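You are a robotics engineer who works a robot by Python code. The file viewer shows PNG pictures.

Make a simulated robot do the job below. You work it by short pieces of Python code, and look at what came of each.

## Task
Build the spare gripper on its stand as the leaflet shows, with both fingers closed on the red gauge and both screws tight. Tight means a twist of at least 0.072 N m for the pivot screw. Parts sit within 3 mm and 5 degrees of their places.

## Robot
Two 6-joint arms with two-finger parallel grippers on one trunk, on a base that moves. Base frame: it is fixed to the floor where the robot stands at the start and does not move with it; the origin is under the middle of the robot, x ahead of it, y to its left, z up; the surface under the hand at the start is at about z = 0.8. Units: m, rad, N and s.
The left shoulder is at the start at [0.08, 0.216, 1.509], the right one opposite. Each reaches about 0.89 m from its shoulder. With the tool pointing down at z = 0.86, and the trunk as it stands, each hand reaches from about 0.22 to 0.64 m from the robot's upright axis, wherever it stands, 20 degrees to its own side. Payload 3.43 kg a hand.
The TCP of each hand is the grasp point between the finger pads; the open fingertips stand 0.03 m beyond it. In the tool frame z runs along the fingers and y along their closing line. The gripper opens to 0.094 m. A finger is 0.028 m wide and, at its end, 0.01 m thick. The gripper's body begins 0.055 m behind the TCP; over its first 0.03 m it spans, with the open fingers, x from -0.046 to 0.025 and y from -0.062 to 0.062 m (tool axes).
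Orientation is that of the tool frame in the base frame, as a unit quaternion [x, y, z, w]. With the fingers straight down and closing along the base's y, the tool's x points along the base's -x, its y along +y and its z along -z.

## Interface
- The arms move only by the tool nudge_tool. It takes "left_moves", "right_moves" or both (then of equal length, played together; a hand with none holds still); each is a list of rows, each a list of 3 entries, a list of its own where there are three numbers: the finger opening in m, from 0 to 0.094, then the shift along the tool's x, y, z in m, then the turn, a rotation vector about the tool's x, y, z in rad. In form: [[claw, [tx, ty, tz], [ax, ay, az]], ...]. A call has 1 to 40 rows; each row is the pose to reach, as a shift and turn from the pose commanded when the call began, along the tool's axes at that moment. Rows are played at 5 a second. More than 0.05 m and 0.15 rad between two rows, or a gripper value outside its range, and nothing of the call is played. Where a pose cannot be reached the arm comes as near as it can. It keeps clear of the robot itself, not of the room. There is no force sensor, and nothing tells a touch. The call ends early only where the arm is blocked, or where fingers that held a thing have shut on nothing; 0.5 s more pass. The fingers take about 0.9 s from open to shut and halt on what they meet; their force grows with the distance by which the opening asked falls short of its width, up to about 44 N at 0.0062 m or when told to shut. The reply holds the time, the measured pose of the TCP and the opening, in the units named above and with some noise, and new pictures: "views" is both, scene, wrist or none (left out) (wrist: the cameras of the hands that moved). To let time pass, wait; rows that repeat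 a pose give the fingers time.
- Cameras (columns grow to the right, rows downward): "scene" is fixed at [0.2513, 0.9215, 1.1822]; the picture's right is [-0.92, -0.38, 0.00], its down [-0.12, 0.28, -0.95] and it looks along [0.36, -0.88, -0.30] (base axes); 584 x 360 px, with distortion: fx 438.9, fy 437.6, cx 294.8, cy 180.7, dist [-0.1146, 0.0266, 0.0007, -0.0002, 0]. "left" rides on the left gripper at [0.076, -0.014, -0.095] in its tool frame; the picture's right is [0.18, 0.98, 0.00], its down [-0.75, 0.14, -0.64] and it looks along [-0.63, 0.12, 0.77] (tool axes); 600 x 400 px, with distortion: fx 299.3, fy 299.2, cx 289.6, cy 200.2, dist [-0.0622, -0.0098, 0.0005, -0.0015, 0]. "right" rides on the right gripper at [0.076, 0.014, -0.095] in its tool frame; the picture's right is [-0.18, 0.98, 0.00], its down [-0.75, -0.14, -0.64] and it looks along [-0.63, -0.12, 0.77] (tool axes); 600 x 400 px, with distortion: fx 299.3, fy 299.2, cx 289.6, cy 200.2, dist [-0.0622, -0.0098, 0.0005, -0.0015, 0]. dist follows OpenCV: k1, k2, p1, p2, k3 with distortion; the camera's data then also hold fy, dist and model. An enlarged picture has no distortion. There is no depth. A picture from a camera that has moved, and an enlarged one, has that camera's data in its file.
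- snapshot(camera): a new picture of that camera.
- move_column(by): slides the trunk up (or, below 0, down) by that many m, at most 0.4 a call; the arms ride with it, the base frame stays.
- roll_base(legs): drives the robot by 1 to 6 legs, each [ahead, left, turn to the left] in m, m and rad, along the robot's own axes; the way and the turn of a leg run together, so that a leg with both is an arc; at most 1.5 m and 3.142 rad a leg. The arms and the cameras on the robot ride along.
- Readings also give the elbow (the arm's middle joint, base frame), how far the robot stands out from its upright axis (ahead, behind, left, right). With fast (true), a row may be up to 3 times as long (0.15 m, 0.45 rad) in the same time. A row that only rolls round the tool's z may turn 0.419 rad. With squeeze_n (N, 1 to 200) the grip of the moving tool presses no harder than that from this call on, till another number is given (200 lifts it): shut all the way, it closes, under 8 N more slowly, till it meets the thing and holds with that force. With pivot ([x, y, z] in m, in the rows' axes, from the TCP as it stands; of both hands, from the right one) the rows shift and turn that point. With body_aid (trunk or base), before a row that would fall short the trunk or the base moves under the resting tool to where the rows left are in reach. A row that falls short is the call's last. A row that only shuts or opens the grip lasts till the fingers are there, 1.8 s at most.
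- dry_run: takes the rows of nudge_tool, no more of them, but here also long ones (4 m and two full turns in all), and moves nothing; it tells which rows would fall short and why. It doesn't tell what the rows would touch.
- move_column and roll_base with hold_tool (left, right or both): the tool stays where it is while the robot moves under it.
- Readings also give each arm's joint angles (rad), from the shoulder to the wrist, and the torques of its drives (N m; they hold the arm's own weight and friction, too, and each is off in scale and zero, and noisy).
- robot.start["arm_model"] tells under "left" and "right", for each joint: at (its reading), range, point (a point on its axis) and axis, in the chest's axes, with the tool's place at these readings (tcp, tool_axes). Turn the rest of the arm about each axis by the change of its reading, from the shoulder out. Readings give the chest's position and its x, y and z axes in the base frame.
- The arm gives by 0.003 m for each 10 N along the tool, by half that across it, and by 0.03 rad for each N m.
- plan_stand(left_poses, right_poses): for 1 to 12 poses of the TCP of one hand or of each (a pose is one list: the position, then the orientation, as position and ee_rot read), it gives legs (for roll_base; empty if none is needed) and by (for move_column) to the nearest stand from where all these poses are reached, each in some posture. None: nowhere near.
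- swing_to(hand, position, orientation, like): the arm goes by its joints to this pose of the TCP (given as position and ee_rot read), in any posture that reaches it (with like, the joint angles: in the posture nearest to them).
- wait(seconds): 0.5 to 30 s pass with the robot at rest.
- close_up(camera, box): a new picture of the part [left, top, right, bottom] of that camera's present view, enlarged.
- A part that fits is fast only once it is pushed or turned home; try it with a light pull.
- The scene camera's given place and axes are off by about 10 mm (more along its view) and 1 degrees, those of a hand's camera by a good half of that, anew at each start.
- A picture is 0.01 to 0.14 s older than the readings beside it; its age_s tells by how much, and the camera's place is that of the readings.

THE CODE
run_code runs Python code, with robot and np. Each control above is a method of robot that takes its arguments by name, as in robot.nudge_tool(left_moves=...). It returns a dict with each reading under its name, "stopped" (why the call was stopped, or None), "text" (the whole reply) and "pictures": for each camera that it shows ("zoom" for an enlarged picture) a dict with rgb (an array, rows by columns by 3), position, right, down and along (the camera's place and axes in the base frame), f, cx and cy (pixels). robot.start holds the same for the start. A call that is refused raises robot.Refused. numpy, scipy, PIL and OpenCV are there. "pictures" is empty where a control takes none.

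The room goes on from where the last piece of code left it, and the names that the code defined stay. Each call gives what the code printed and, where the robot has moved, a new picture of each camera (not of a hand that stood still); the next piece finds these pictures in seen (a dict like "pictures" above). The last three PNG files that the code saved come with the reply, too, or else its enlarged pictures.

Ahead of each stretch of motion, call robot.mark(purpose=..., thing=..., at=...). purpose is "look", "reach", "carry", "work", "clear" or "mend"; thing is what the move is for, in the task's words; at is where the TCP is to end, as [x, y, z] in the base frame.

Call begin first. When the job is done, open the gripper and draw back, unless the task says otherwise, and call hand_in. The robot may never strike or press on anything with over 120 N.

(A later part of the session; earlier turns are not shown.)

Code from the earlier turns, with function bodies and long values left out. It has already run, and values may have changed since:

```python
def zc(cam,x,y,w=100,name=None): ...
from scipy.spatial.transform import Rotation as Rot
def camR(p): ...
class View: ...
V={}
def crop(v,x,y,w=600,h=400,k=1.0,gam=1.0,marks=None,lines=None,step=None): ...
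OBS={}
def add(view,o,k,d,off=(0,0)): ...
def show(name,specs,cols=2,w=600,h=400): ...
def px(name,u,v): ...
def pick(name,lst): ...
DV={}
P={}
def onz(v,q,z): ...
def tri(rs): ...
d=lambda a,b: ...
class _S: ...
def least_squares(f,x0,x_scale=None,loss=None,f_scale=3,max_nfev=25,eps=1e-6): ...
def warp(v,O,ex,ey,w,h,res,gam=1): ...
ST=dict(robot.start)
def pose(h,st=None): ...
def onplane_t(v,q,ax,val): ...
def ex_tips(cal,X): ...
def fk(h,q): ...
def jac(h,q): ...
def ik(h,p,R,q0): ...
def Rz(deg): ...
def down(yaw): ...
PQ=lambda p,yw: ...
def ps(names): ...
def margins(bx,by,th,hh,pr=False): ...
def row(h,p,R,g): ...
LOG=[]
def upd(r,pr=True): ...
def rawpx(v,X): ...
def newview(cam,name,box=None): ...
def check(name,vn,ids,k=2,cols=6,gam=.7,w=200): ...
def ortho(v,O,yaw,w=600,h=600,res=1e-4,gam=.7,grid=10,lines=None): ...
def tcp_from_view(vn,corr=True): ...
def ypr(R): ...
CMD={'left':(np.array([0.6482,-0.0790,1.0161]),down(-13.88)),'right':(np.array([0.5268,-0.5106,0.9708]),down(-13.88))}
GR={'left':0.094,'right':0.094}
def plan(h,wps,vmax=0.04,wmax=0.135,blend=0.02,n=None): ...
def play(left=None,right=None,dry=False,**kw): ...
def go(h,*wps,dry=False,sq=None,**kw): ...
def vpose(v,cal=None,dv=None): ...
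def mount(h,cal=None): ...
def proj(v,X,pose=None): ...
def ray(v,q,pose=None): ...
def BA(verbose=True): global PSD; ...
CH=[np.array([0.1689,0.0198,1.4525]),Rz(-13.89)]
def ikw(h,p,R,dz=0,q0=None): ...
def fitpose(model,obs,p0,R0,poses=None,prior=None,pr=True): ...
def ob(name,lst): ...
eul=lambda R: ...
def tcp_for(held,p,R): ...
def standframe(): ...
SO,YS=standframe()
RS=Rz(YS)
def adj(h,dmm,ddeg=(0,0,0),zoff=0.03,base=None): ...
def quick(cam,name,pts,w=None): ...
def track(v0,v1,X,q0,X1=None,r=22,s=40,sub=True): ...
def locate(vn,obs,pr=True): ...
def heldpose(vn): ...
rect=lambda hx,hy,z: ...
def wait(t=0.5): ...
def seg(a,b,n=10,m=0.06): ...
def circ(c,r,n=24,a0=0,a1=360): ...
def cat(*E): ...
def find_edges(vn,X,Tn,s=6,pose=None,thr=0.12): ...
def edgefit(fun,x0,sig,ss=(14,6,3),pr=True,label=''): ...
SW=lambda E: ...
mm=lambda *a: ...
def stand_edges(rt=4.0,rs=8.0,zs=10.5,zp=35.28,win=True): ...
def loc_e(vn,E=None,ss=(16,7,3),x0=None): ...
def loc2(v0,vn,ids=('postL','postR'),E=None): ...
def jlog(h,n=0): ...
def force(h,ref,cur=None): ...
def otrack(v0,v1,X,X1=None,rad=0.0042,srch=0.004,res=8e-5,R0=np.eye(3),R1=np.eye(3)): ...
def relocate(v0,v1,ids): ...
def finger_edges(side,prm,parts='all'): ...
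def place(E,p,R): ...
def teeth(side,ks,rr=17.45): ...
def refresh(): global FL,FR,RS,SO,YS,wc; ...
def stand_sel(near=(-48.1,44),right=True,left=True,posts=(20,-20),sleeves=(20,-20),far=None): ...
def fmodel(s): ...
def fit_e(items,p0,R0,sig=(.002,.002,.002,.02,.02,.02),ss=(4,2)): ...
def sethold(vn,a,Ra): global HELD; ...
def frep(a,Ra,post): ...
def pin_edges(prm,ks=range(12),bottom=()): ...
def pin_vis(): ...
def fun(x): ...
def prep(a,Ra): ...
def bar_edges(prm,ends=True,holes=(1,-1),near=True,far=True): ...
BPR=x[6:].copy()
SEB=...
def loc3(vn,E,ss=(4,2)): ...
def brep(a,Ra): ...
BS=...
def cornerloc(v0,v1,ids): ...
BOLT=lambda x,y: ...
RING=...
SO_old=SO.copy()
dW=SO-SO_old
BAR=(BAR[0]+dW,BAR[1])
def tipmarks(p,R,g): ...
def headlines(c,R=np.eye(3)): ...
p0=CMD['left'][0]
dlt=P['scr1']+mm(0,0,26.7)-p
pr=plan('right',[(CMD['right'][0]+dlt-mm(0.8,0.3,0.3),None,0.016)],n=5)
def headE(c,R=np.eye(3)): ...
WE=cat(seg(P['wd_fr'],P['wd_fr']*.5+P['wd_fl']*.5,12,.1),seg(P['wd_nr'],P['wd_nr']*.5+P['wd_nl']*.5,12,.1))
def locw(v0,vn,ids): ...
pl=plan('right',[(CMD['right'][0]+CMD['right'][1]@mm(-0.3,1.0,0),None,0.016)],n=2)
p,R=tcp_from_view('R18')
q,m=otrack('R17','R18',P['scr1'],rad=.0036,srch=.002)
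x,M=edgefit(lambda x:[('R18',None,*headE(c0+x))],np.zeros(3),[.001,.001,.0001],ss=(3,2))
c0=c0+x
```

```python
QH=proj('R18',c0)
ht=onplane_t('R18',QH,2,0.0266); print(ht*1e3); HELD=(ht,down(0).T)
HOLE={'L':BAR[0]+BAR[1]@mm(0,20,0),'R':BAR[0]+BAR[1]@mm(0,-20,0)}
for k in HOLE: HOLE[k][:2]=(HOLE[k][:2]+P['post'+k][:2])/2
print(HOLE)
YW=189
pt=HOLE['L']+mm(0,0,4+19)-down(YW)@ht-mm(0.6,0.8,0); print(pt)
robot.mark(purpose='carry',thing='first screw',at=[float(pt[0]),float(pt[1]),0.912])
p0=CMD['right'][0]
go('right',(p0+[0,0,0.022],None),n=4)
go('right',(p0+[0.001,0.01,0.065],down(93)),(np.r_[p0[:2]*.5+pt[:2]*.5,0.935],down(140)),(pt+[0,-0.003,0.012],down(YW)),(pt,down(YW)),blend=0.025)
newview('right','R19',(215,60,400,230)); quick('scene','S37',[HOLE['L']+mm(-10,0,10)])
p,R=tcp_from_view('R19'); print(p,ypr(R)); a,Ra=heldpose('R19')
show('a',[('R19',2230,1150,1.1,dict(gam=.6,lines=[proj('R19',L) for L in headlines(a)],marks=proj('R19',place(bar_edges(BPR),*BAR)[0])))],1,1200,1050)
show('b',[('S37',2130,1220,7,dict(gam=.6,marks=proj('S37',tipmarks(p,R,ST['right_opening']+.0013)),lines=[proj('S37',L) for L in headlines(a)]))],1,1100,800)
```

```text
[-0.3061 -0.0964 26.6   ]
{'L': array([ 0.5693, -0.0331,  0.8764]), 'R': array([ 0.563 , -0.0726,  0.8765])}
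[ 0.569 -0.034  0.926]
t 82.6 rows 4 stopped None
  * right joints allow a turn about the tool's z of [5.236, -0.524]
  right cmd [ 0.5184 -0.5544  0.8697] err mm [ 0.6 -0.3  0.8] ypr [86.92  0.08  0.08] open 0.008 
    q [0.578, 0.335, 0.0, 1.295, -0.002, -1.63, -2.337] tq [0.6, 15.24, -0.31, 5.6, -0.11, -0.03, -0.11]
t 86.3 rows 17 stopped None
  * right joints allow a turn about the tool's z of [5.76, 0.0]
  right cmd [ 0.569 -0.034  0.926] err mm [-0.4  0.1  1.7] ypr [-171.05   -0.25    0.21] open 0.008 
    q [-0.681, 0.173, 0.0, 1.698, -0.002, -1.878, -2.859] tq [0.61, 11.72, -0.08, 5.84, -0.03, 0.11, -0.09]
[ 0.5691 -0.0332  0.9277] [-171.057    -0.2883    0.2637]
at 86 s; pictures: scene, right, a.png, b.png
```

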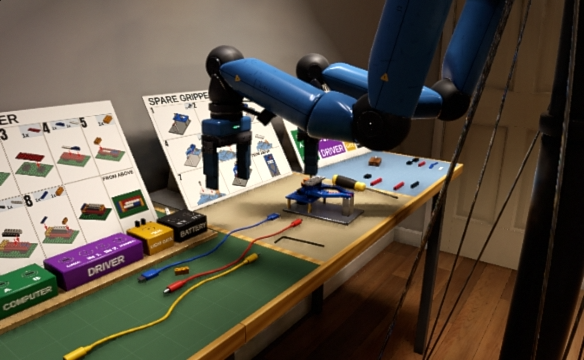

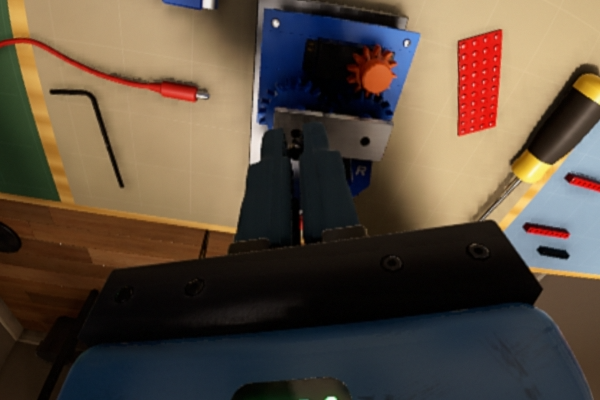

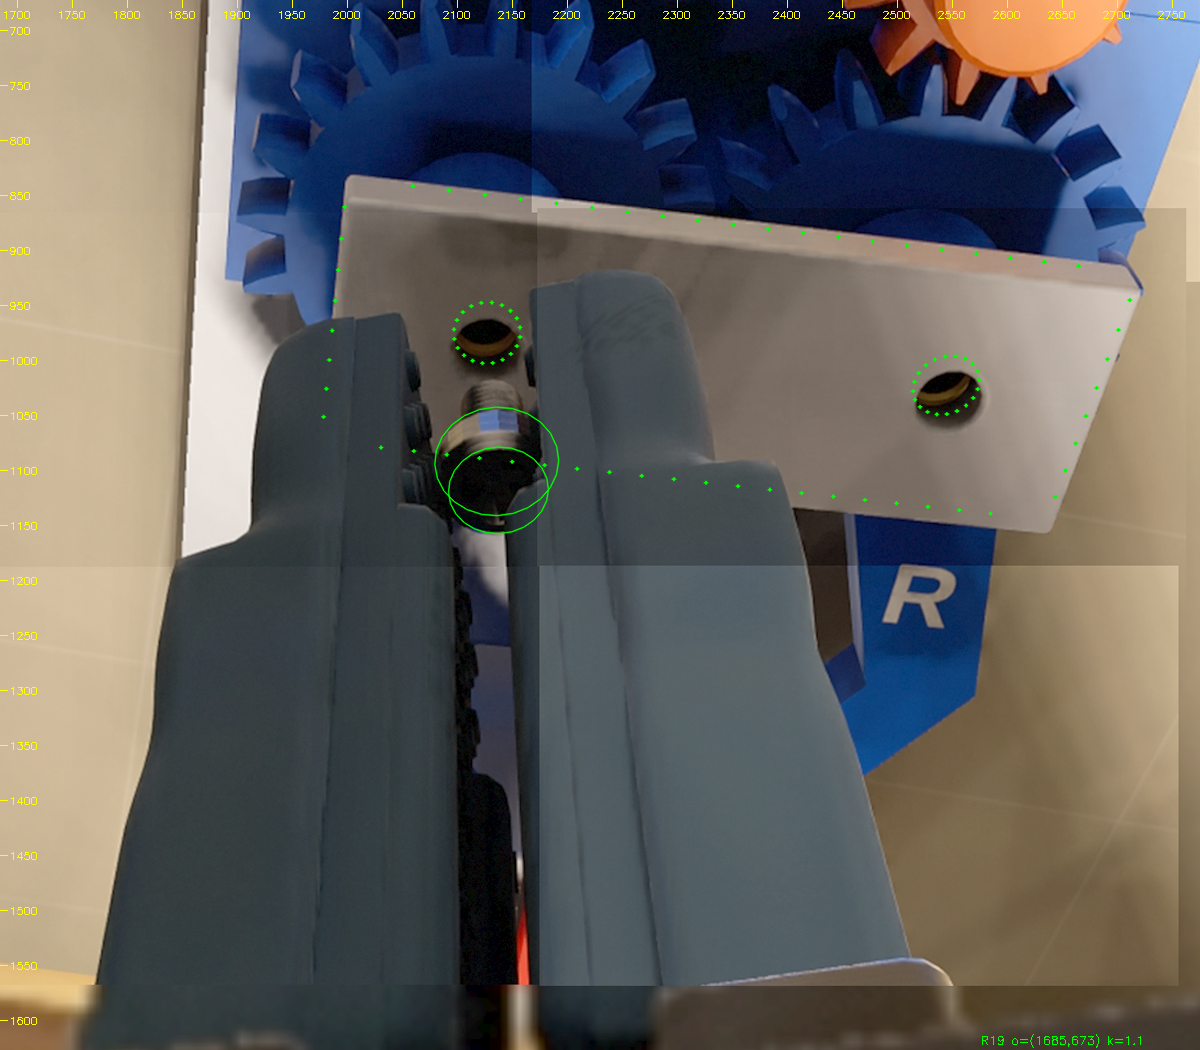

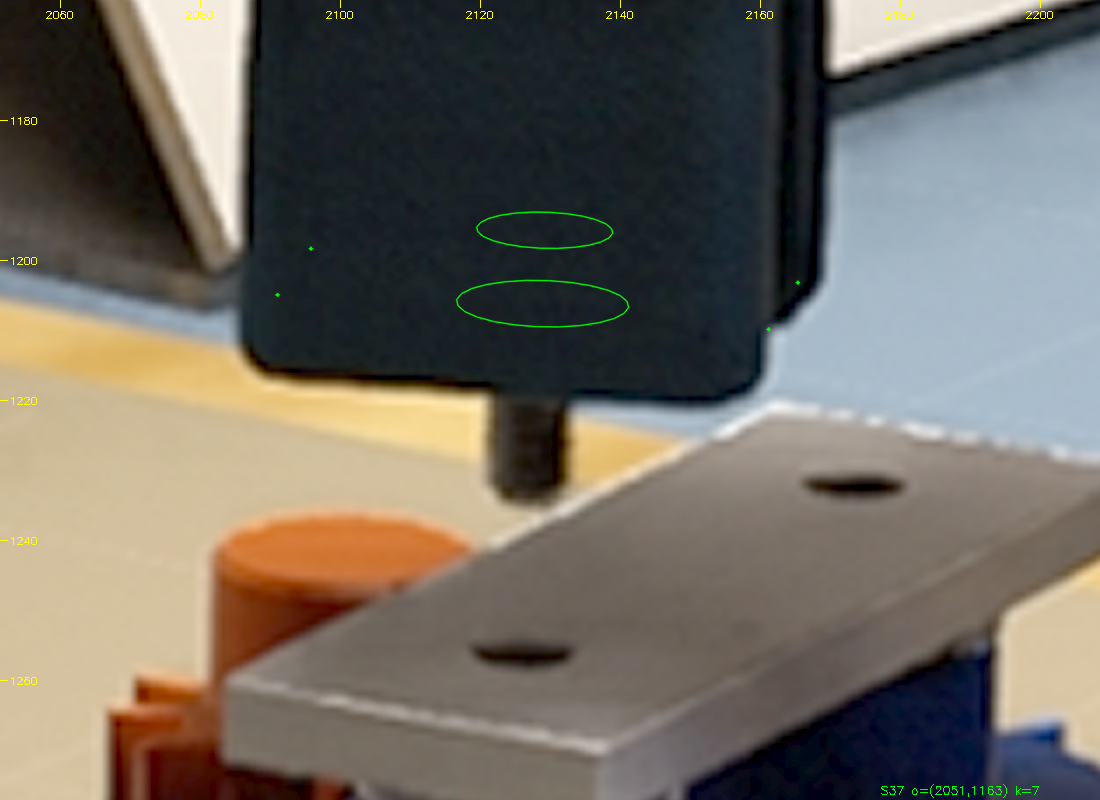

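```python
P['hL']=BAR[0]+BAR[1]@mm(0,20,0); P['hR']=BAR[0]+BAR[1]@mm(0,-20,0)
for k,(x_,y_) in dict(bfl=(12,33),bfr=(12,-33),bnr=(-12,-33),bnl=(-12,33)).items(): P[k]=BAR[0]+BAR[1]@mm(x_,y_,0)
locate('R19',[(k,px('a',u,v)[1]) for k,u,v in [('hL',486,350),('hR',949,401),('bfl',343,197),('bnr',1052,533)]])
V['R19'].fill((245,0,425,60))
def hidden(vn,X,g=None,mg=0.0015):
    """is the line of sight to X blocked by the hand's own fingers or body?"""
    v=V[vn]; p,R=tcp_from_view(vn); C=vpose(vn)[0]; g=v.st[v.cam+'_opening']
    t=np.linspace(0.25,0.995,220)[None,:,None]; Q=((C+(np.asarray(X)-C)[:,None,:]*t)-p)@R
    x,y,z=Q[...,0],np.abs(Q[...,1]),Q[...,2]
    f1=(abs(x)<0.014+mg)&(y>g/2-mg)&(y<g/2+0.0105+mg)&(z<0.03+mg)
    f2=(abs(x)<0.0145+mg)&(y>g/2-0.0035-mg)&(y<g/2+0.0155+mg)&(z<0.005)
    b=(x<0.027)&(z<-0.042)&(y<0.066)
    return (f1|f2|b).any(1)
def vis(vn,E):
    k=~hidden(vn,E[0]); return E[0][k],E[1][k]
def locbar(vn,extra=None,ss=(4,2),holes=(1,-1)):
    E=place(bar_edges(BPR,holes=holes),*BAR)
    if extra is not None: E=cat(E,SW(extra))
    E=vis(vn,E); x,M=edgefit(lambda x:[(vn,vpose(vn,None,x),*E)],DV[vn].copy(),[.002]*3+[.0015]*3,ss=ss,label=vn); DV[vn]=x
    p,R=tcp_from_view(vn); print('  tcp',p,ypr(R).round(2),'- cmd',((p-V[vn].cmd[0])*1e3).round(2)); return E
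PFAR=cat(seg(mm(53.04,-48,0),mm(53.04,44,0),24),seg(mm(20,44,0),mm(53,44,0),10),seg(mm(20,-48.1,0),mm(53,-48.1,0),10))
E=locbar('R19',PFAR); a,Ra=heldpose('R19'); print('head - hole',RS.T@(a-HOLE['L'])*1e3)
def shank(c,L=14.6,r=2.25): return [circ(c-mm(0,0,L),r*1e-3,25,0,359.9)[0]]
show('a',[('R19',2130,1040,4.5,dict(gam=.5,lines=[proj('R19',L) for L in headlines(a)+shank(a)],marks=proj('R19',E[0]))),('S37',2128,1235,14,dict(gam=.6,lines=[proj('S37',L) for L in shank(a)+[circ(P['hL'],.0028,25,0,359.9)[0]]]))],2,750,1000)
```

```text
R19 dv [ 0.56 -0.31 -2.36 -1.38  0.77 -4.52] res [0.5 0.4 1.2 1.3] tcp [ 0.5696 -0.0333  0.9254] [-171.32   -0.34    0.34]
R19 edges 106 med 0.43 in 0.74 x [ 1.7  -0.19 -2.17  0.11  7.11 -1.43] sd [0.13 0.13 0.05 0.65 0.71 0.42]
  tcp [ 0.5701 -0.0333  0.9261] [-171.14   -0.69    0.19] - cmd [1.14 0.69 0.14]
head - hole [ 0.2719 -0.2112 23.1414]
at 86 s; pictures: a.png
```

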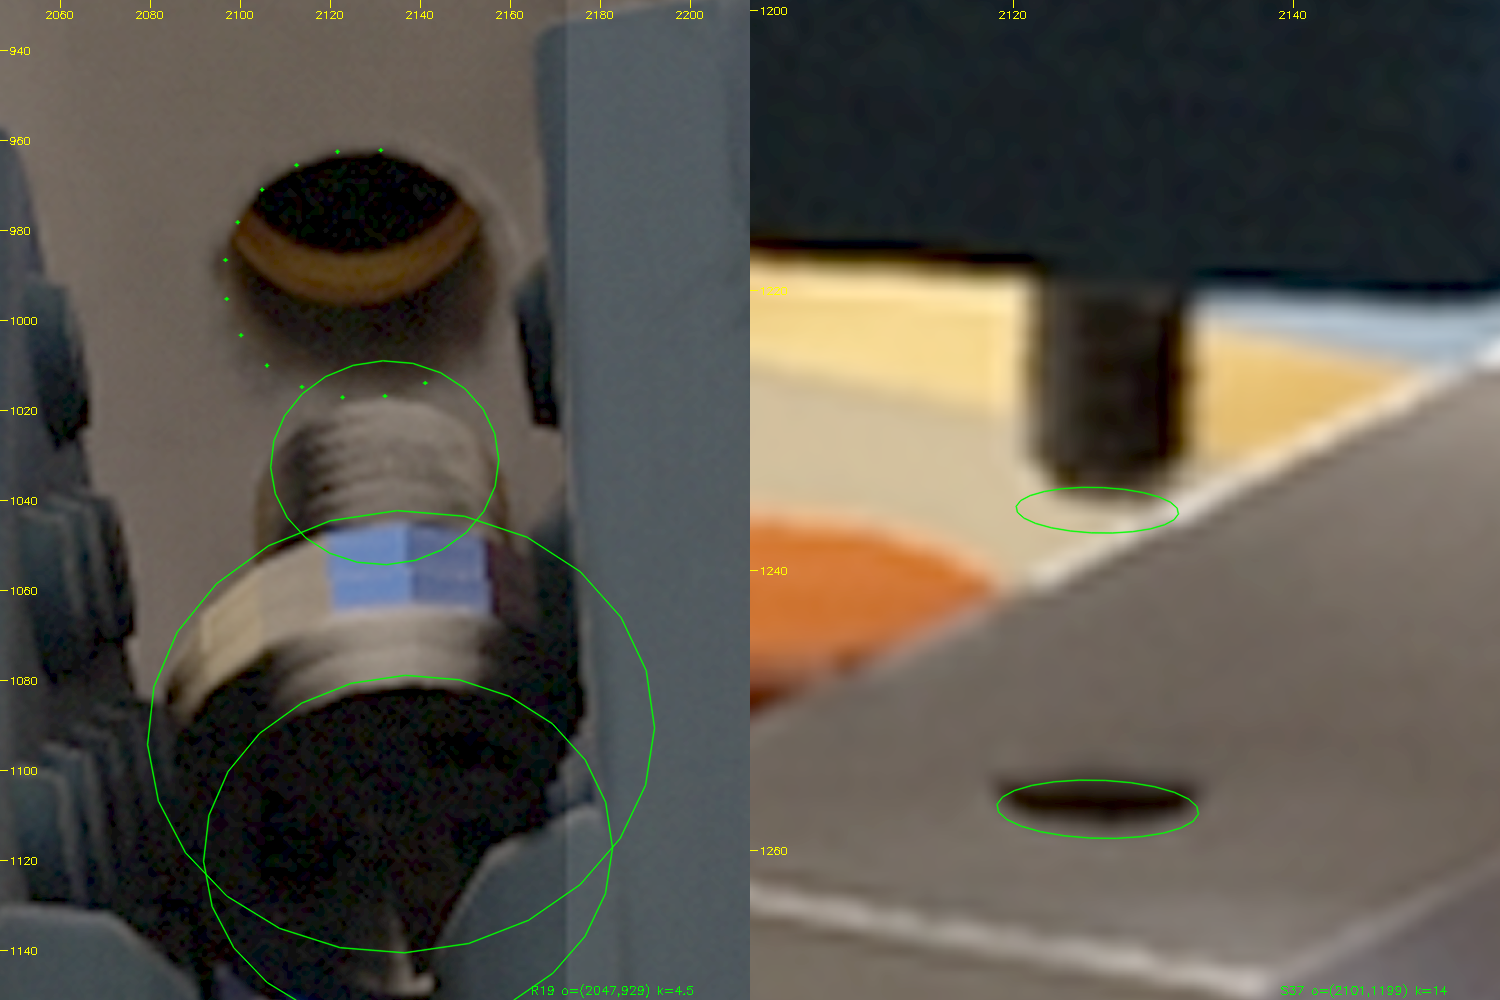

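```python
EB=bar_edges(BPR); k19=~hidden('R19',place(EB,*BAR)[0]); E19=vis('R19',SW(PFAR))
def fun(x):
    Bp=(BAR[0]+x[12:15],Rz(np.degrees(x[15]))@BAR[1]); p1=vpose('L25',None,x[:6]); p2=vpose('R19',None,x[6:12]); X,T_=place(EB,*Bp)
    return [('L25',p1,*cat((X,T_),SW(SEB))),('R19',p2,*cat((X[k19],T_[k19]),E19))]
x0=np.r_[DV['L25'],DV['R19'],np.zeros(4)]
x,M=edgefit(fun,x0,([.002]*3+[.004]*3)*2+[.001]*3+[.01],ss=(3,2)); DV['L25']=x[:6]; DV['R19']=x[6:12]
BAR=(BAR[0]+x[12:15],Rz(np.degrees(x[15]))@BAR[1]); brep(*BAR)
def setbar():
    P['hL']=BAR[0]+BAR[1]@mm(0,20,0); P['hR']=BAR[0]+BAR[1]@mm(0,-20,0)
    for k,(x_,y_) in dict(bfl=(12,33),bfr=(12,-33),bnr=(-12,-33),bnl=(-12,33)).items(): P[k]=BAR[0]+BAR[1]@mm(x_,y_,0)
    for k in 'LR': HOLE[k]=np.r_[(P['h'+k][:2]+P['post'+k][:2])/2,P['h'+k][2]]
setbar()
HELD=(HELD[0]+mm(-0.25,0,0),HELD[1])
a,Ra=heldpose('R19'); b=RS.T@(a-HOLE['L'])*1e3; print('head - hole',b,ypr(tcp_from_view('R19')[1]))
go('right',adj('right',(-b[0]*.7,-b[1]*.7+0.2,-(b[2]-14)+1.5)),n=4)
newview('right','R20',(245,0,430,180)); quick('scene','S38',[HOLE['L']+mm(-10,0,10)])
relocate('R19','R20',['hR','bfl']); E=locbar('R20',PFAR,holes=(-1,)); a,Ra=heldpose('R20'); b=RS.T@(a-HOLE['L'])*1e3; print('head - hole',b)
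show('a',[('R20',2130,1040,4.5,dict(gam=.5,lines=[proj('R20',L) for L in headlines(a)+shank(a,13.5)+[circ(P['hL'],.0028,25,0,359.9)[0]]])),('S38',2128,1245,14,dict(gam=.6,lines=[proj('S38',L) for L in shank(a,13.5)+[circ(P['hL'],.0028,25,0,359.9)[0]]]))],2,750,800)
```

```text
edges 249 med 0.27 in 0.87 x [-0.67  0.17  1.25  3.4   4.41  1.02  2.33 -0.2  -2.09  0.43 10.51 -1.1   0.   -0.06  0.14 -0.57] sd [0.14 0.21 0.16 1.   1.04 0.62 0.21 0.26 0.11 1.3  1.2  0.48 0.04 0.06 0.06 0.52]
bar underside - post tops [-0.18 -0.14  0.66] [-0.09 -0.16 -0.13]
head - hole [ 0.2334 -0.233  23.3471] [-171.1187   -0.8794    0.1459]
t 87.4 rows 4 stopped None
  * right joints allow a turn about the tool's z of [5.76, 0.0]
  right cmd [ 0.5689 -0.0336  0.9181] err mm [-0.7 -0.3 -0.4] ypr [-171.17   -0.24    0.1 ] open 0.008 
    q [-0.681, 0.171, 0.0, 1.674, -0.002, -1.848, -2.859] tq [0.67, 11.47, -0.15, 5.79, -0.11, 0.1, -0.15]
R20 edges 92 med 0.41 in 0.79 x [ 1.04 -0.61 -0.76  4.87  5.02  0.26] sd [0.15 0.12 0.05 0.59 0.85 0.48]
  tcp [ 0.5707 -0.0326  0.9176] [-171.14   -0.55   -0.04] - cmd [ 1.84  0.99 -0.54]
head - hole [ 0.5379  0.6378 14.4732]
at 87 s; pictures: scene, right, a.png
```

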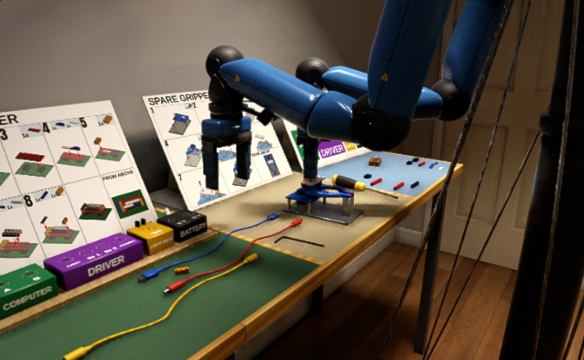

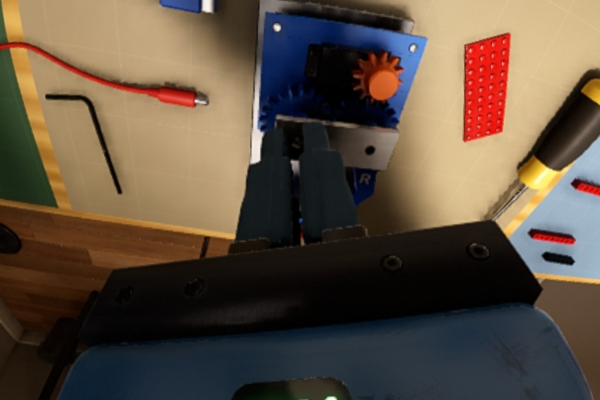

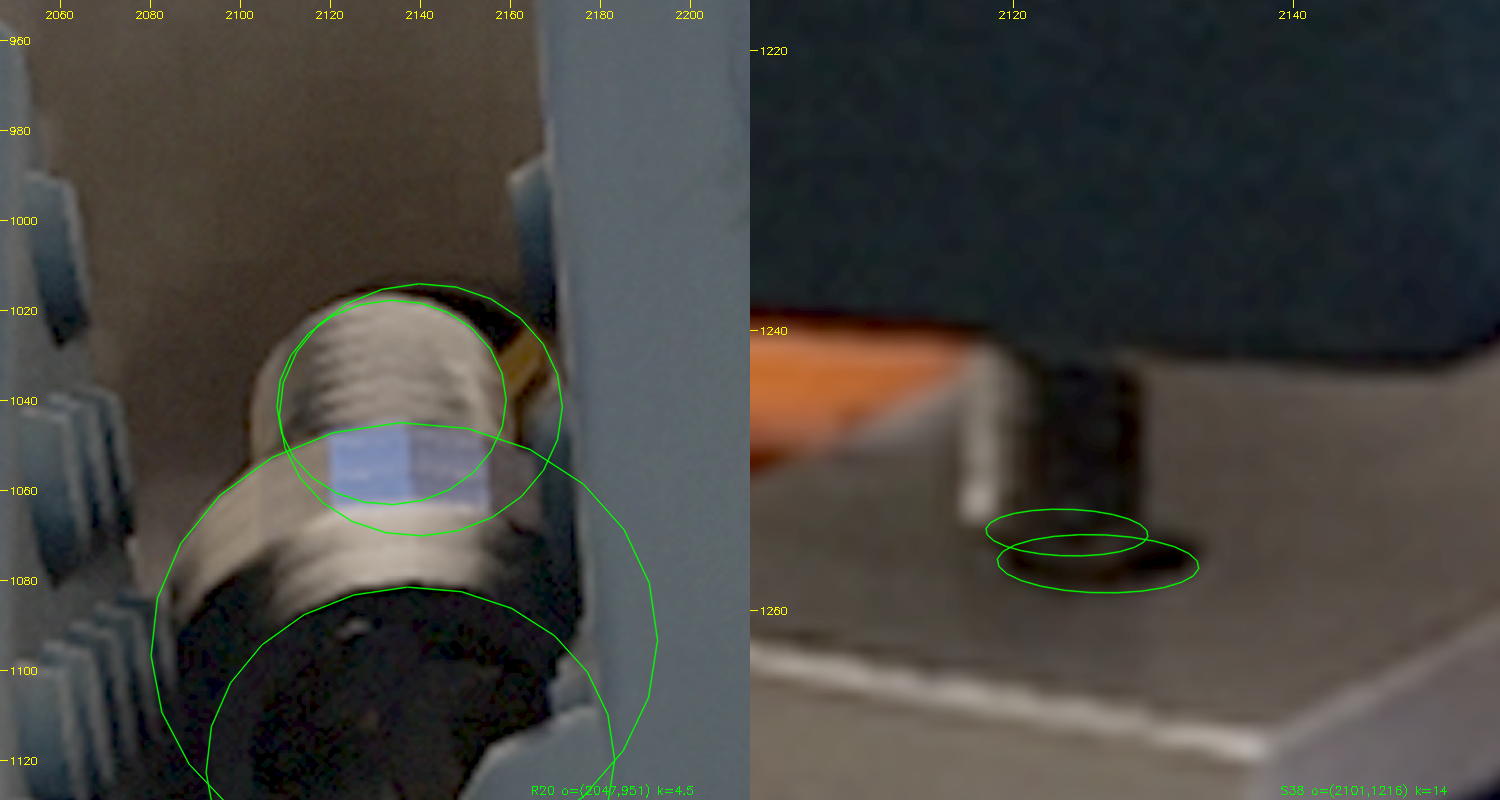

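```python
p,R=tcp_from_view('R20'); HELD=(HELD[0]+R.T@RS@mm(0.38,0.1,0),HELD[1]); print(HELD[0]*1e3)
go('right',adj('right',(-0.85,-0.7,0.2)),n=3)
def screwview(v0,vn,sn,k,ids=None,holes=None,extra=PFAR):
    newview('right',vn,(245,0,430,180) if k=='L' else (150,0,370,180)); quick('scene',sn,[HOLE[k]+mm(-10,0,10)])
    relocate(v0,vn,ids or (['hR','bfl'] if k=='L' else ['bfl','bfr'])); E=locbar(vn,extra,holes=(-1,) if k=='L' else ()); a,Ra=heldpose(vn); b=RS.T@(a-HOLE[k])*1e3; print('head - hole',b)
    q=proj(sn,HOLE[k]); hc=[circ(P['h'+k],.0028,25,0,359.9)[0]]
    show('a',[(vn,2130,1060,4,dict(gam=.5,lines=[proj(vn,L) for L in headlines(a)+shank(a,13.3,2.5)+hc])),(sn,q[0],q[1]-10,10,dict(gam=.6,lines=[proj(sn,L) for L in shank(a,13.3,2.5)+hc]))],2,800,800)
    return b
b=screwview('R20','R21','S39','L')
```

```text
[-0.1637 -0.0749 26.5962]
t 88.1 rows 3 stopped None
  * right joints allow a turn about the tool's z of [5.76, 0.0]
  right cmd [ 0.5679 -0.0342  0.9183] err mm [0.4 1.5 1.9] ypr [-171.17   -0.24    0.1 ] open 0.008 
    q [-0.681, 0.168, 0.0, 1.681, -0.002, -1.852, -2.859] tq [0.2, 11.68, -0.47, 5.84, -0.08, 0.01, -0.08]
R21 edges 93 med 0.42 in 0.76 x [ 0.62  0.13 -1.01  3.53  6.89 -1.6 ] sd [0.15 0.11 0.05 0.56 0.85 0.39]
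  tcp [ 0.5701 -0.0332  0.9181] [-171.18   -0.52   -0.08] - cmd [ 2.12  0.92 -0.22]
head - hole [ 0.361   0.0361 14.9984]
at 88 s; pictures: scene, a.png
```

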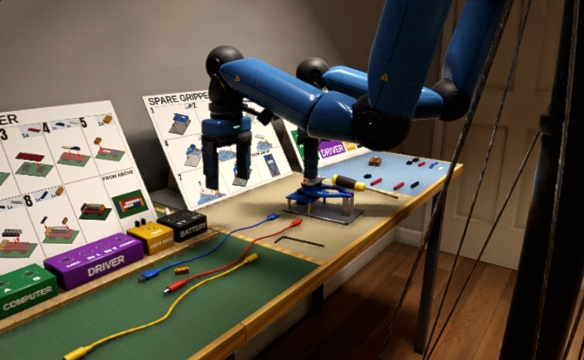

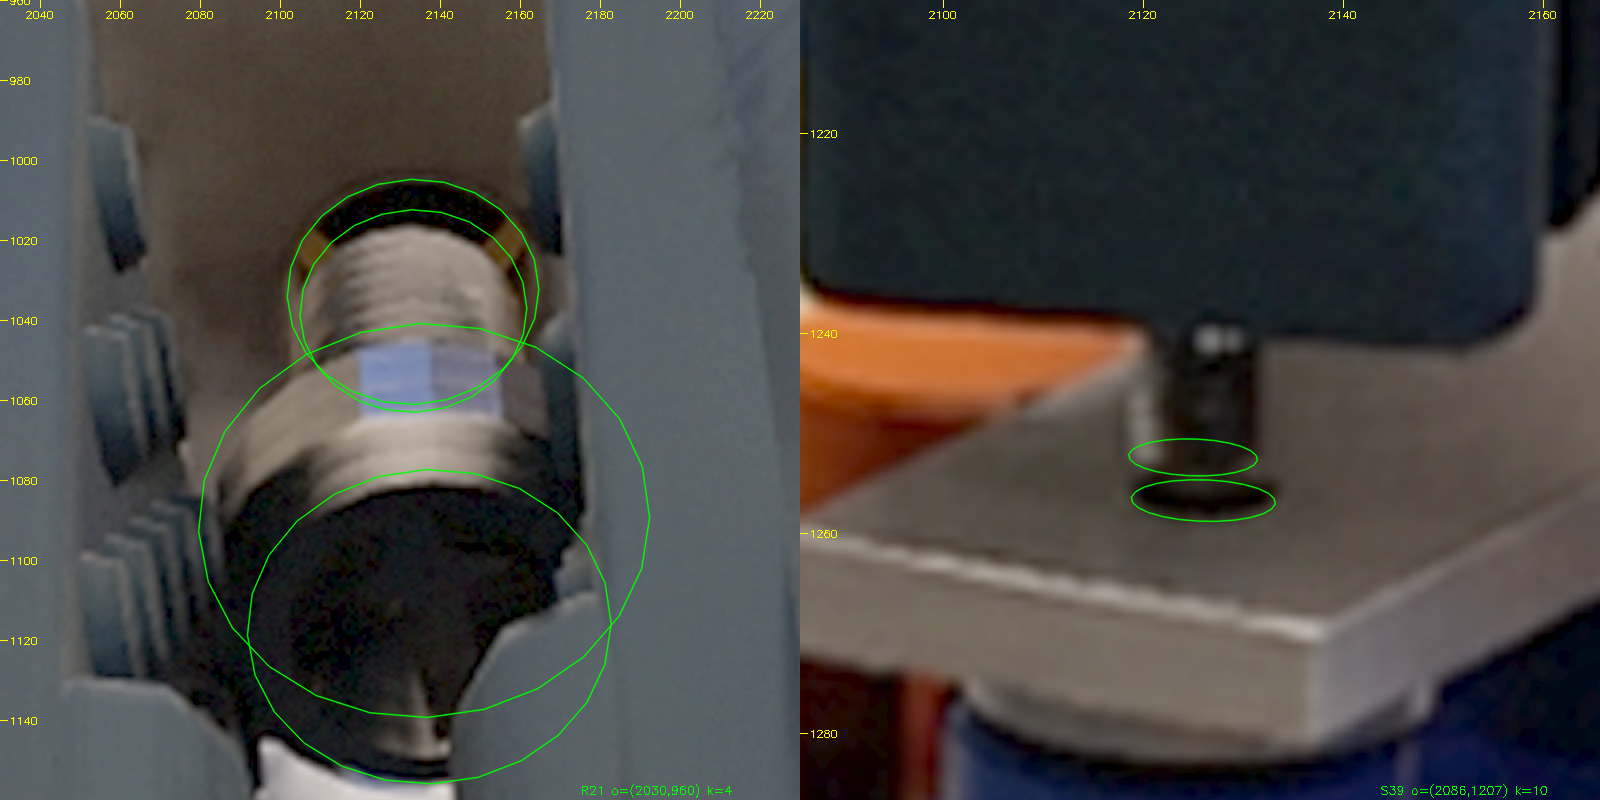

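```python
REF=LOG[-3:]
w1=adj('right',(-0.4,-0.1,-0.6)); w2=adj('right',(0,0,-6.4),base=w1)
play(right=[(*w1,0.0)]+[(w1[0]+(w2[0]-w1[0])*t,w1[1],0.0) for t in (.15,.4,.7,1)])
print('F',force('right',REF))
b=screwview('R21','R22','S40','L')
```

```text
t 89.4 rows 5 stopped None
  * right joints allow a turn about the tool's z of [5.76, 0.0]
  right cmd [ 0.5675 -0.0342  0.9113] err mm [1.1 2.1 0.9] ypr [-171.17   -0.24    0.1 ] open 0.008 
    q [-0.681, 0.166, 0.0, 1.662, -0.002, -1.831, -2.859] tq [0.22, 11.19, -0.26, 5.79, -0.29, 0.08, -0.07]
F [-0.5  0.7  0.7]
R22 edges 91 med 0.38 in 0.73 x [ 1.45 -1.01 -1.33 -0.19  5.5  -1.57] sd [0.15 0.11 0.05 0.57 0.9  0.38]
  tcp [ 0.5701 -0.0334  0.9114] [-171.29   -0.52    0.06] - cmd [2.59 0.84 0.12]
head - hole [ 0.4585 -0.1259  8.3379]
at 89 s; pictures: scene, right, a.png
```

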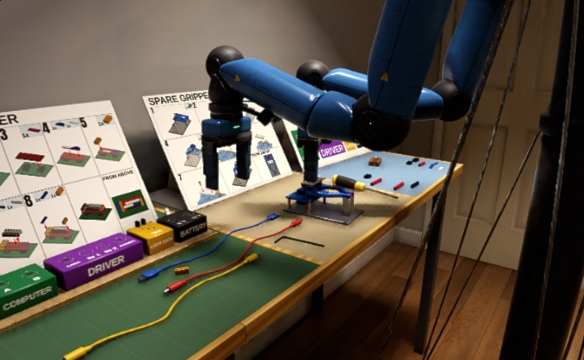

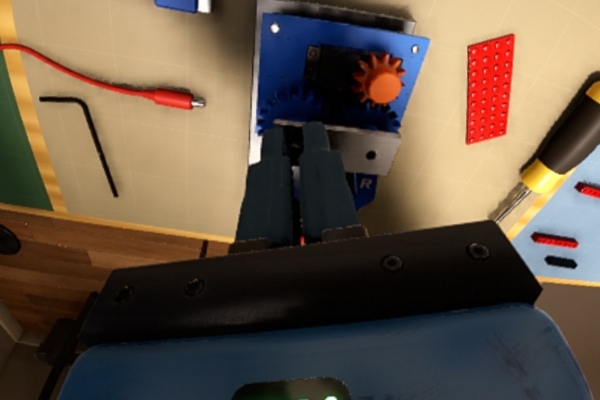

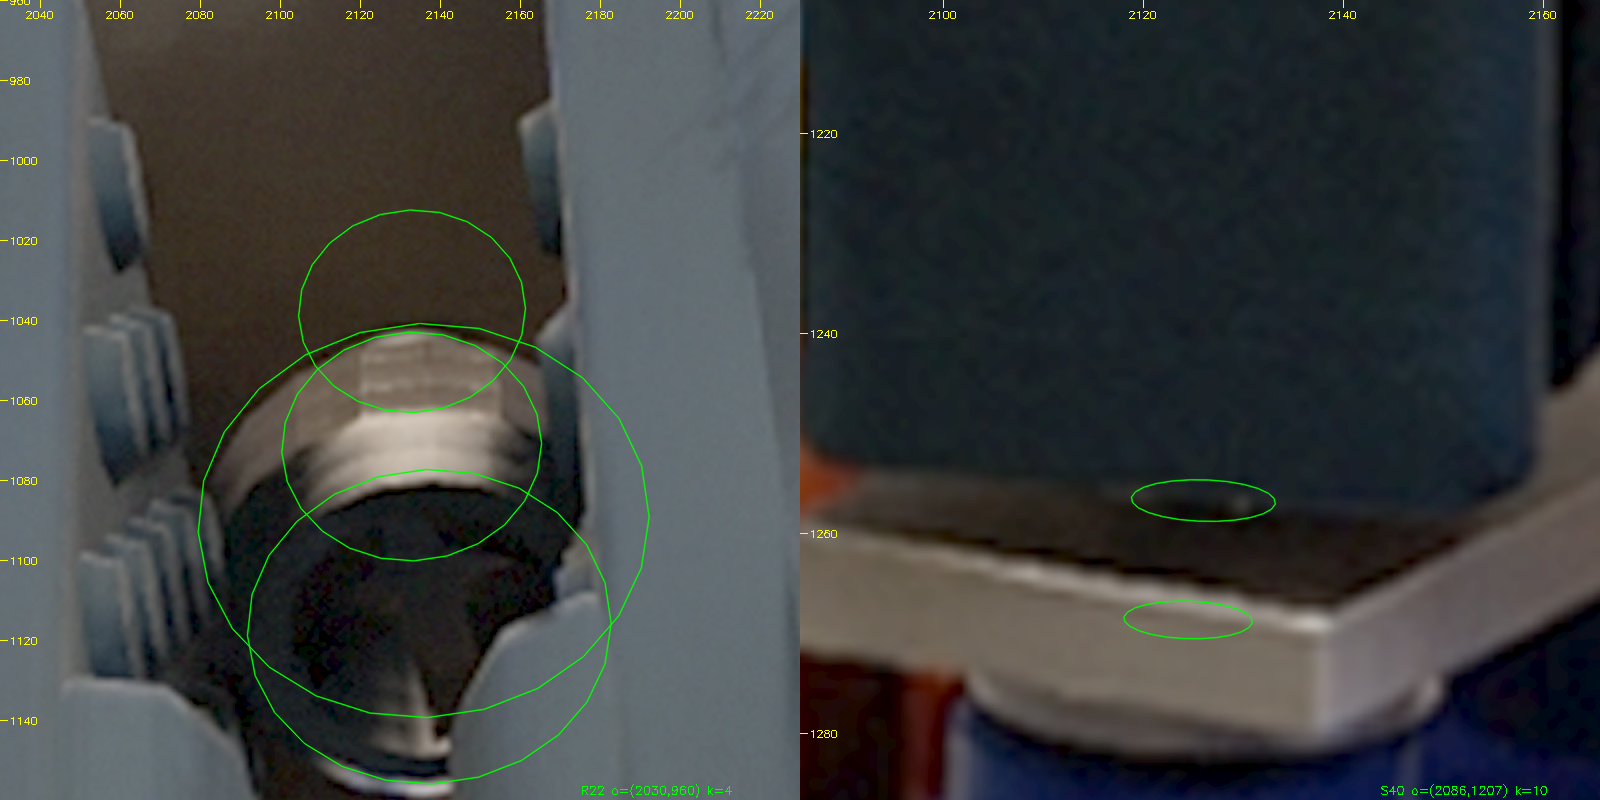

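```python
REF=LOG[-4:]
go('right',adj('right',(-0.3,0.05,-2.6)),n=3)
print('F',force('right',REF))
b=screwview('R22','R23','S41','L')
```

```text
t 90.3 rows 3 stopped None
  * right joints allow a turn about the tool's z of [5.76, 0.0]
  right cmd [ 0.5672 -0.0341  0.9087] err mm [1.2 2.  3.5] ypr [-171.17    0.11    0.01] open 0.008 
    q [-0.681, 0.162, 0.0, 1.665, -0.002, -1.826, -2.859] tq [-0.02, 8.66, -0.18, 4.0, -0.13, -0.19, -0.06]
F [1.2 0.6 5.2]
R23 edges 91 med 0.43 in 0.75 x [ 0.83 -0.06 -0.25  2.13  7.64 -3.35] sd [0.14 0.11 0.05 0.57 0.84 0.4 ]
  tcp [ 0.57   -0.0335  0.9113] [-171.28   -0.26   -0.13] - cmd [2.73 0.65 2.61]
head - hole [ 0.4128 -0.1316  8.2297]
at 90 s; pictures: scene, a.png
```

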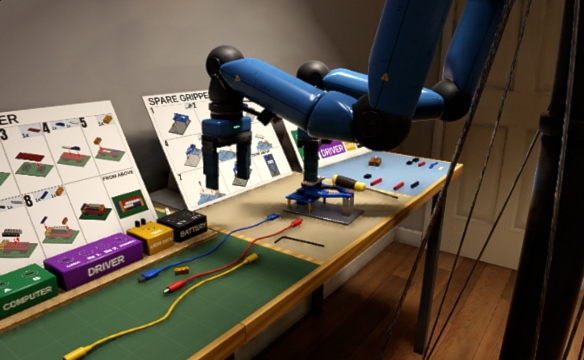

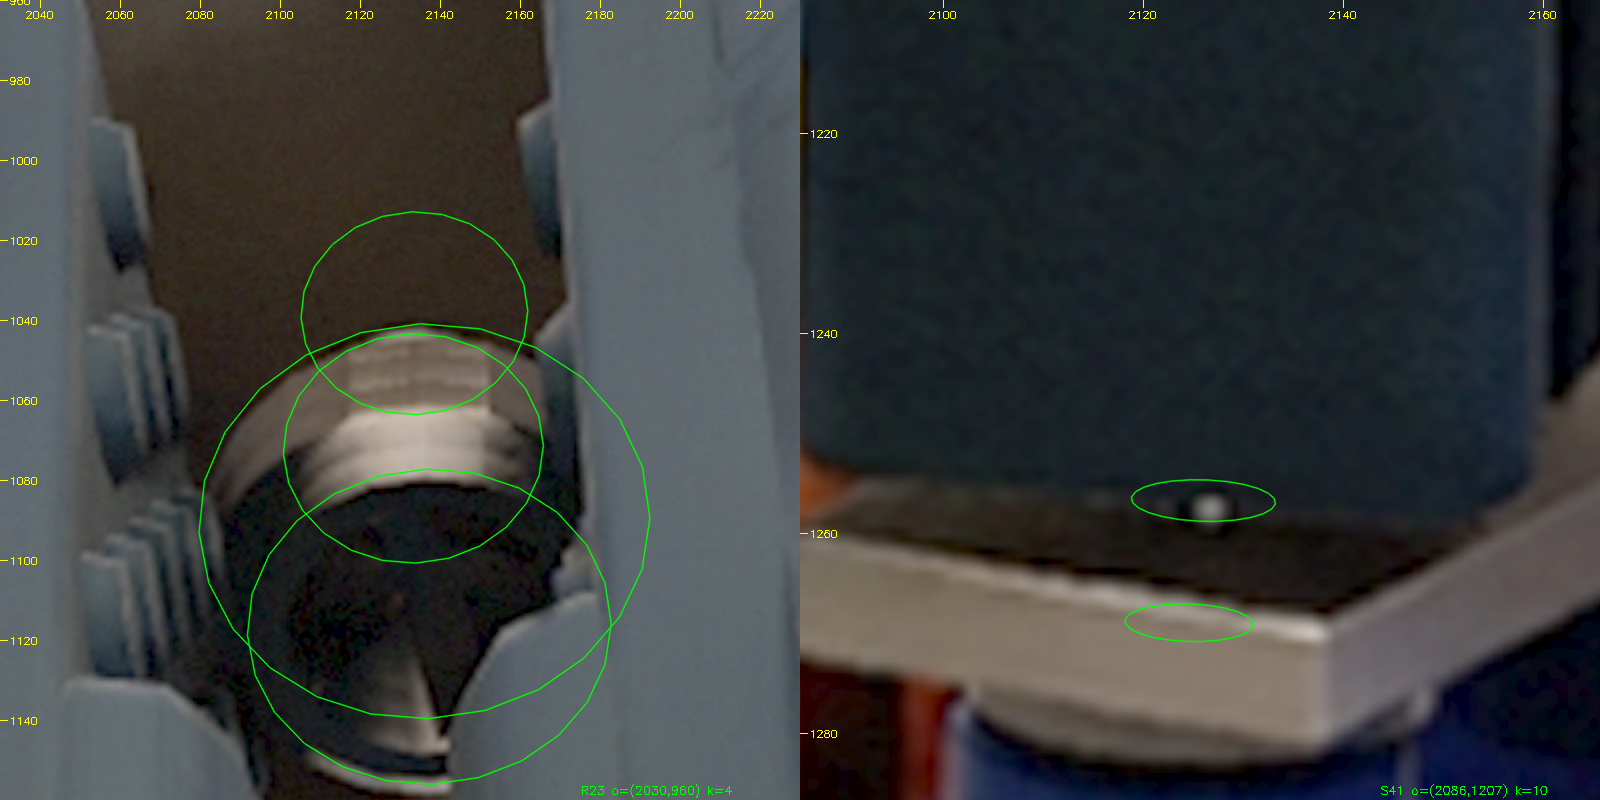

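```python
def rollrows(ang,g,z=0.0,a0=0.0,wmax=0.41):
    n=int(np.ceil(abs(ang)/wmax))+(1 if abs(ang)>1 else 0); v=np.minimum(np.minimum(np.arange(1,n+1),np.arange(n,0,-1))/2,1)
    t=np.cumsum(v)/v.sum()
    return [[g,[0,0,z],[0,0,float(a0+ang*k)]] for k in t]
def raw(h,rows,**kw):
    t=robot.dry_run(**{h+'_moves':rows})['text']
    if not t.startswith('every'): print('DRY',t); return None
    r=robot.nudge_tool(**{h+'_moves':rows},**kw); upd(r,False)
    g,s,w=rows[-1]; p0,R0=CMD[h]; CMD[h]=(p0+R0@np.array(s,float),R0@Rot.from_rotvec(w).as_matrix()); GR[h]=g; LOG[-1]['cmd']=dict(CMD); p,R=pose(h)
    print('t',r['time'],'stopped',r['stopped'],'err',((p-CMD[h][0])*1e3).round(1),'ypr',ypr(R).round(2),'cmd yaw %.2f'%ypr(CMD[h][1])[0],'open',r[h+'_opening'],'\n    q',r[h+'_joint angles'],'tq',r[h+'_joint torques'])
    return r
robot.mark(purpose='work',thing='first screw',at=[0.5694,-0.0331,0.9072])
raw('right',rollrows(5.72,0.0))
print('F',force('right',REF))
newview('right','R24',(215,0,470,200)); quick('scene','S42',[HOLE['L']+mm(-30,0,0)])
a,Ra=heldpose('R24')
show('a',[('R24',2330,850,.9,dict(gam=.6,lines=[proj('R24',L) for L in headlines(a)],marks=proj('R24',np.vstack([place(bar_edges(BPR),*BAR)[0],SW(PFAR)[0]]))))],1,1200,1050)
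show('b',[('S42',2180,1290,3.5,dict(gam=.6,marks=proj('S42',place(bar_edges(BPR),*BAR)[0])))],1,1500,700)
```

```text
t 93.7 stopped None err [2.5 1.  1.8] ypr [-138.67   -0.04    0.11] cmd yaw -138.73 open 0.008 
    q [-0.681, 0.161, 0.0, 1.665, -0.002, -1.824, 2.861] tq [0.07, 9.43, -0.22, 4.68, -0.13, -0.23, -0.02]
F [1.3 0.7 3.1]
at 94 s; pictures: scene, right, a.png, b.png
```

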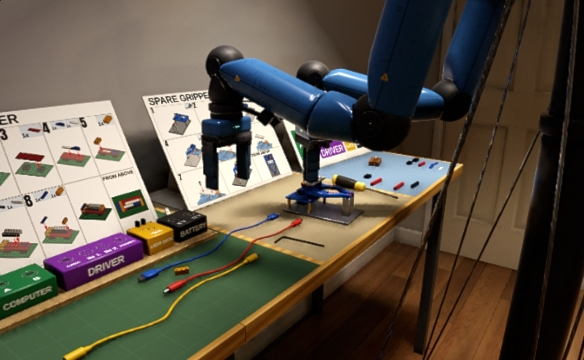

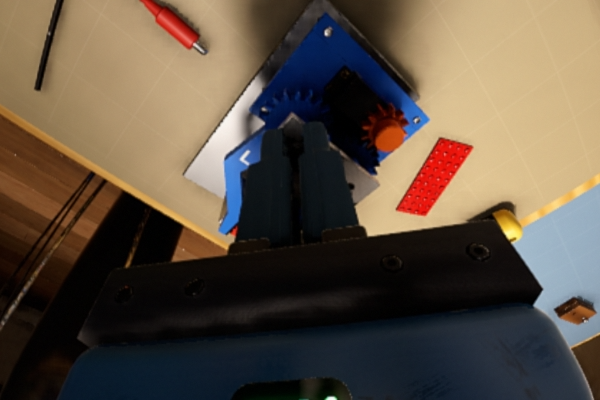

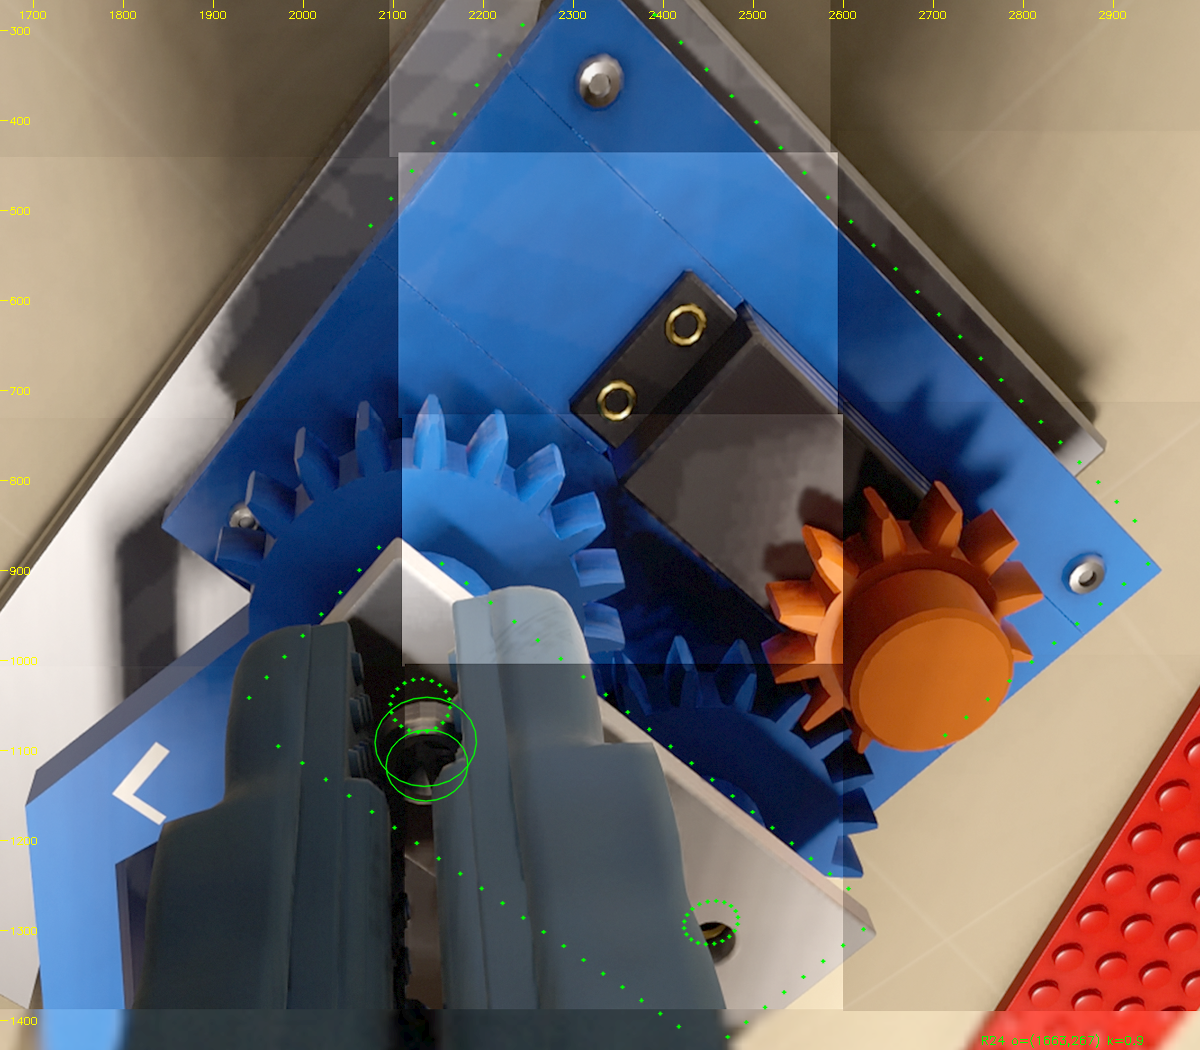

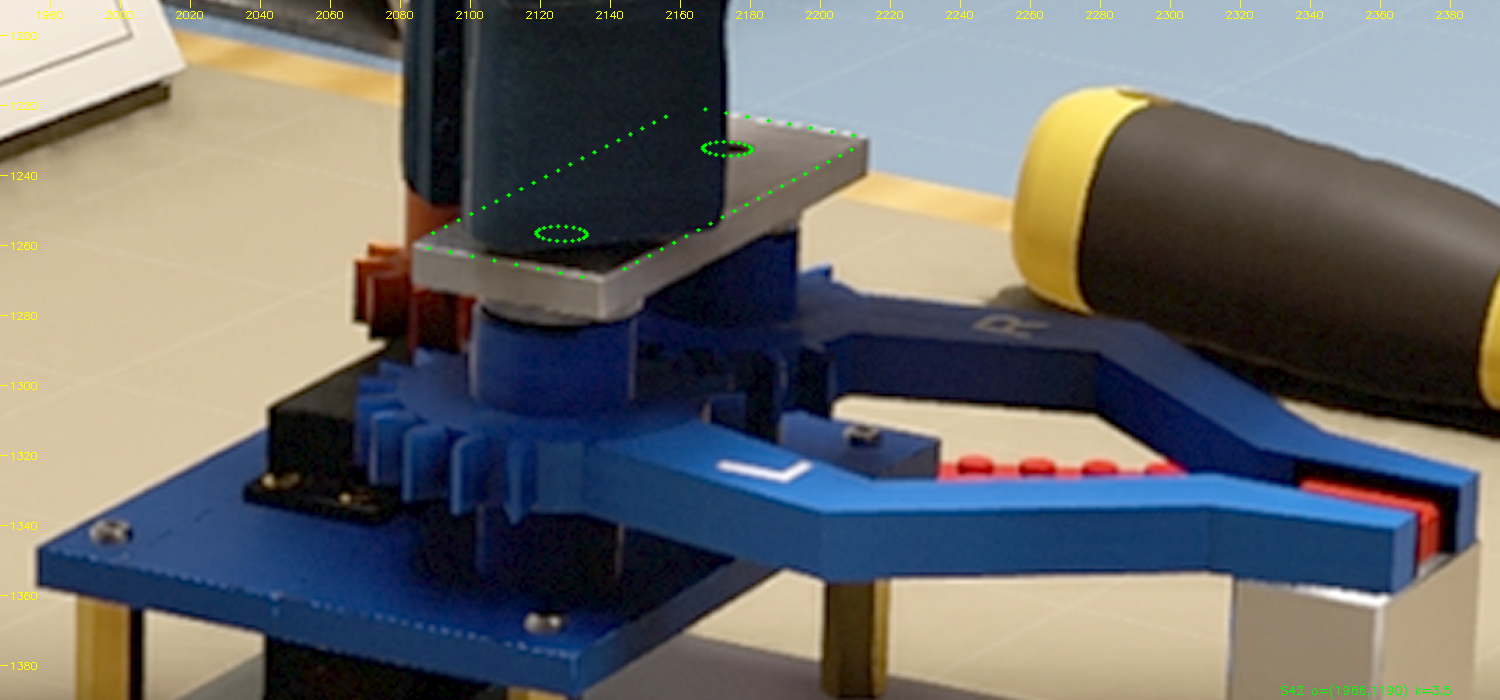

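```python
locate('R24',[(k,px('a',u,v)[1]) for k,u,v in [('pl_fr',1162,570),('pl_nl',163,524),('bfr',876,935)]])
PF2=cat(seg(mm(53.04,-48,0),mm(53.04,44,0),24),seg(mm(-15,44,0),mm(53,44,0),20),seg(mm(35,-48.1,0),mm(53,-48.1,0),8))
E=locbar('R24',PF2,holes=()); a,Ra=heldpose('R24'); b=RS.T@(a-HOLE['L'])*1e3; print('head - hole',b)
def fkw(h,L):
    pf,Rf,_,_=fk(h,L[h+'_joint angles']); return CH[1]@pf+CH[0]
for L in LOG[-6:]: print(L['time'],fkw('right',L),L['right_position'],L['cmd']['right'][0],L['right_joint torques'])
show('a',[('R23',2130,1100,4,dict(gam=.45)),('R24',2130,1100,4,dict(gam=.45,lines=[proj('R24',circ(P['hL'],.0028,25,0,359.9)[0])]))],2,650,650)
sp=[]
for vn,sn in (('R23','S41'),('R24','S42')):
    p,R=tcp_from_view(vn); sp.append((sn,2128,1245,7,dict(gam=.5,marks=proj(sn,np.vstack([tipmarks(p,R,.0093),tipmarks(p,R,.024)])))))
show('b',sp,2,750,500)
```

```text
R24 dv [ 2.56  0.97 -0.2   2.83  5.09  1.11] res [1.4 1.2 2.2] tcp [ 0.5701 -0.0333  0.911 ] [-138.71   -0.15   -0.25]
R24 edges 61 med 0.44 in 0.87 x [ 2.66  1.33 -0.6   1.12  7.71  1.65] sd [0.2  0.12 0.11 0.74 1.13 0.41]
  tcp [ 0.57   -0.0332  0.9108] [-138.68   -0.33   -0.28] - cmd [2.71 0.95 2.09]
head - hole [0.2952 0.0136 7.7029]
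86.3 [ 0.5676 -0.0341  0.9257] [0.5686, -0.0339, 0.9277] [ 0.569 -0.034  0.926] [0.61, 11.72, -0.08, 5.84, -0.03, 0.11, -0.09]
87.4 [ 0.569  -0.0334  0.9173] [0.5682, -0.0339, 0.9177] [ 0.5689 -0.0336  0.9181] [0.67, 11.47, -0.15, 5.79, -0.11, 0.1, -0.15]
88.1 [ 0.5678 -0.034   0.9183] [0.5683, -0.0327, 0.9202] [ 0.5679 -0.0342  0.9183] [0.2, 11.68, -0.47, 5.84, -0.08, 0.01, -0.08]
89.4 [ 0.5681 -0.0338  0.9115] [0.5686, -0.0321, 0.9122] [ 0.5675 -0.0342  0.9113] [0.22, 11.19, -0.26, 5.79, -0.29, 0.08, -0.07]
90.3 [ 0.5676 -0.0341  0.9108] [0.5684, -0.0321, 0.9122] [ 0.5672 -0.0341  0.9087] [-0.02, 8.66, -0.18, 4.0, -0.13, -0.19, -0.06]
93.7 [ 0.5675 -0.0341  0.9104] [0.5697, -0.0331, 0.9105] [ 0.5672 -0.0341  0.9087] [0.07, 9.43, -0.22, 4.68, -0.13, -0.23, -0.02]
at 94 s; pictures: a.png, b.png
```

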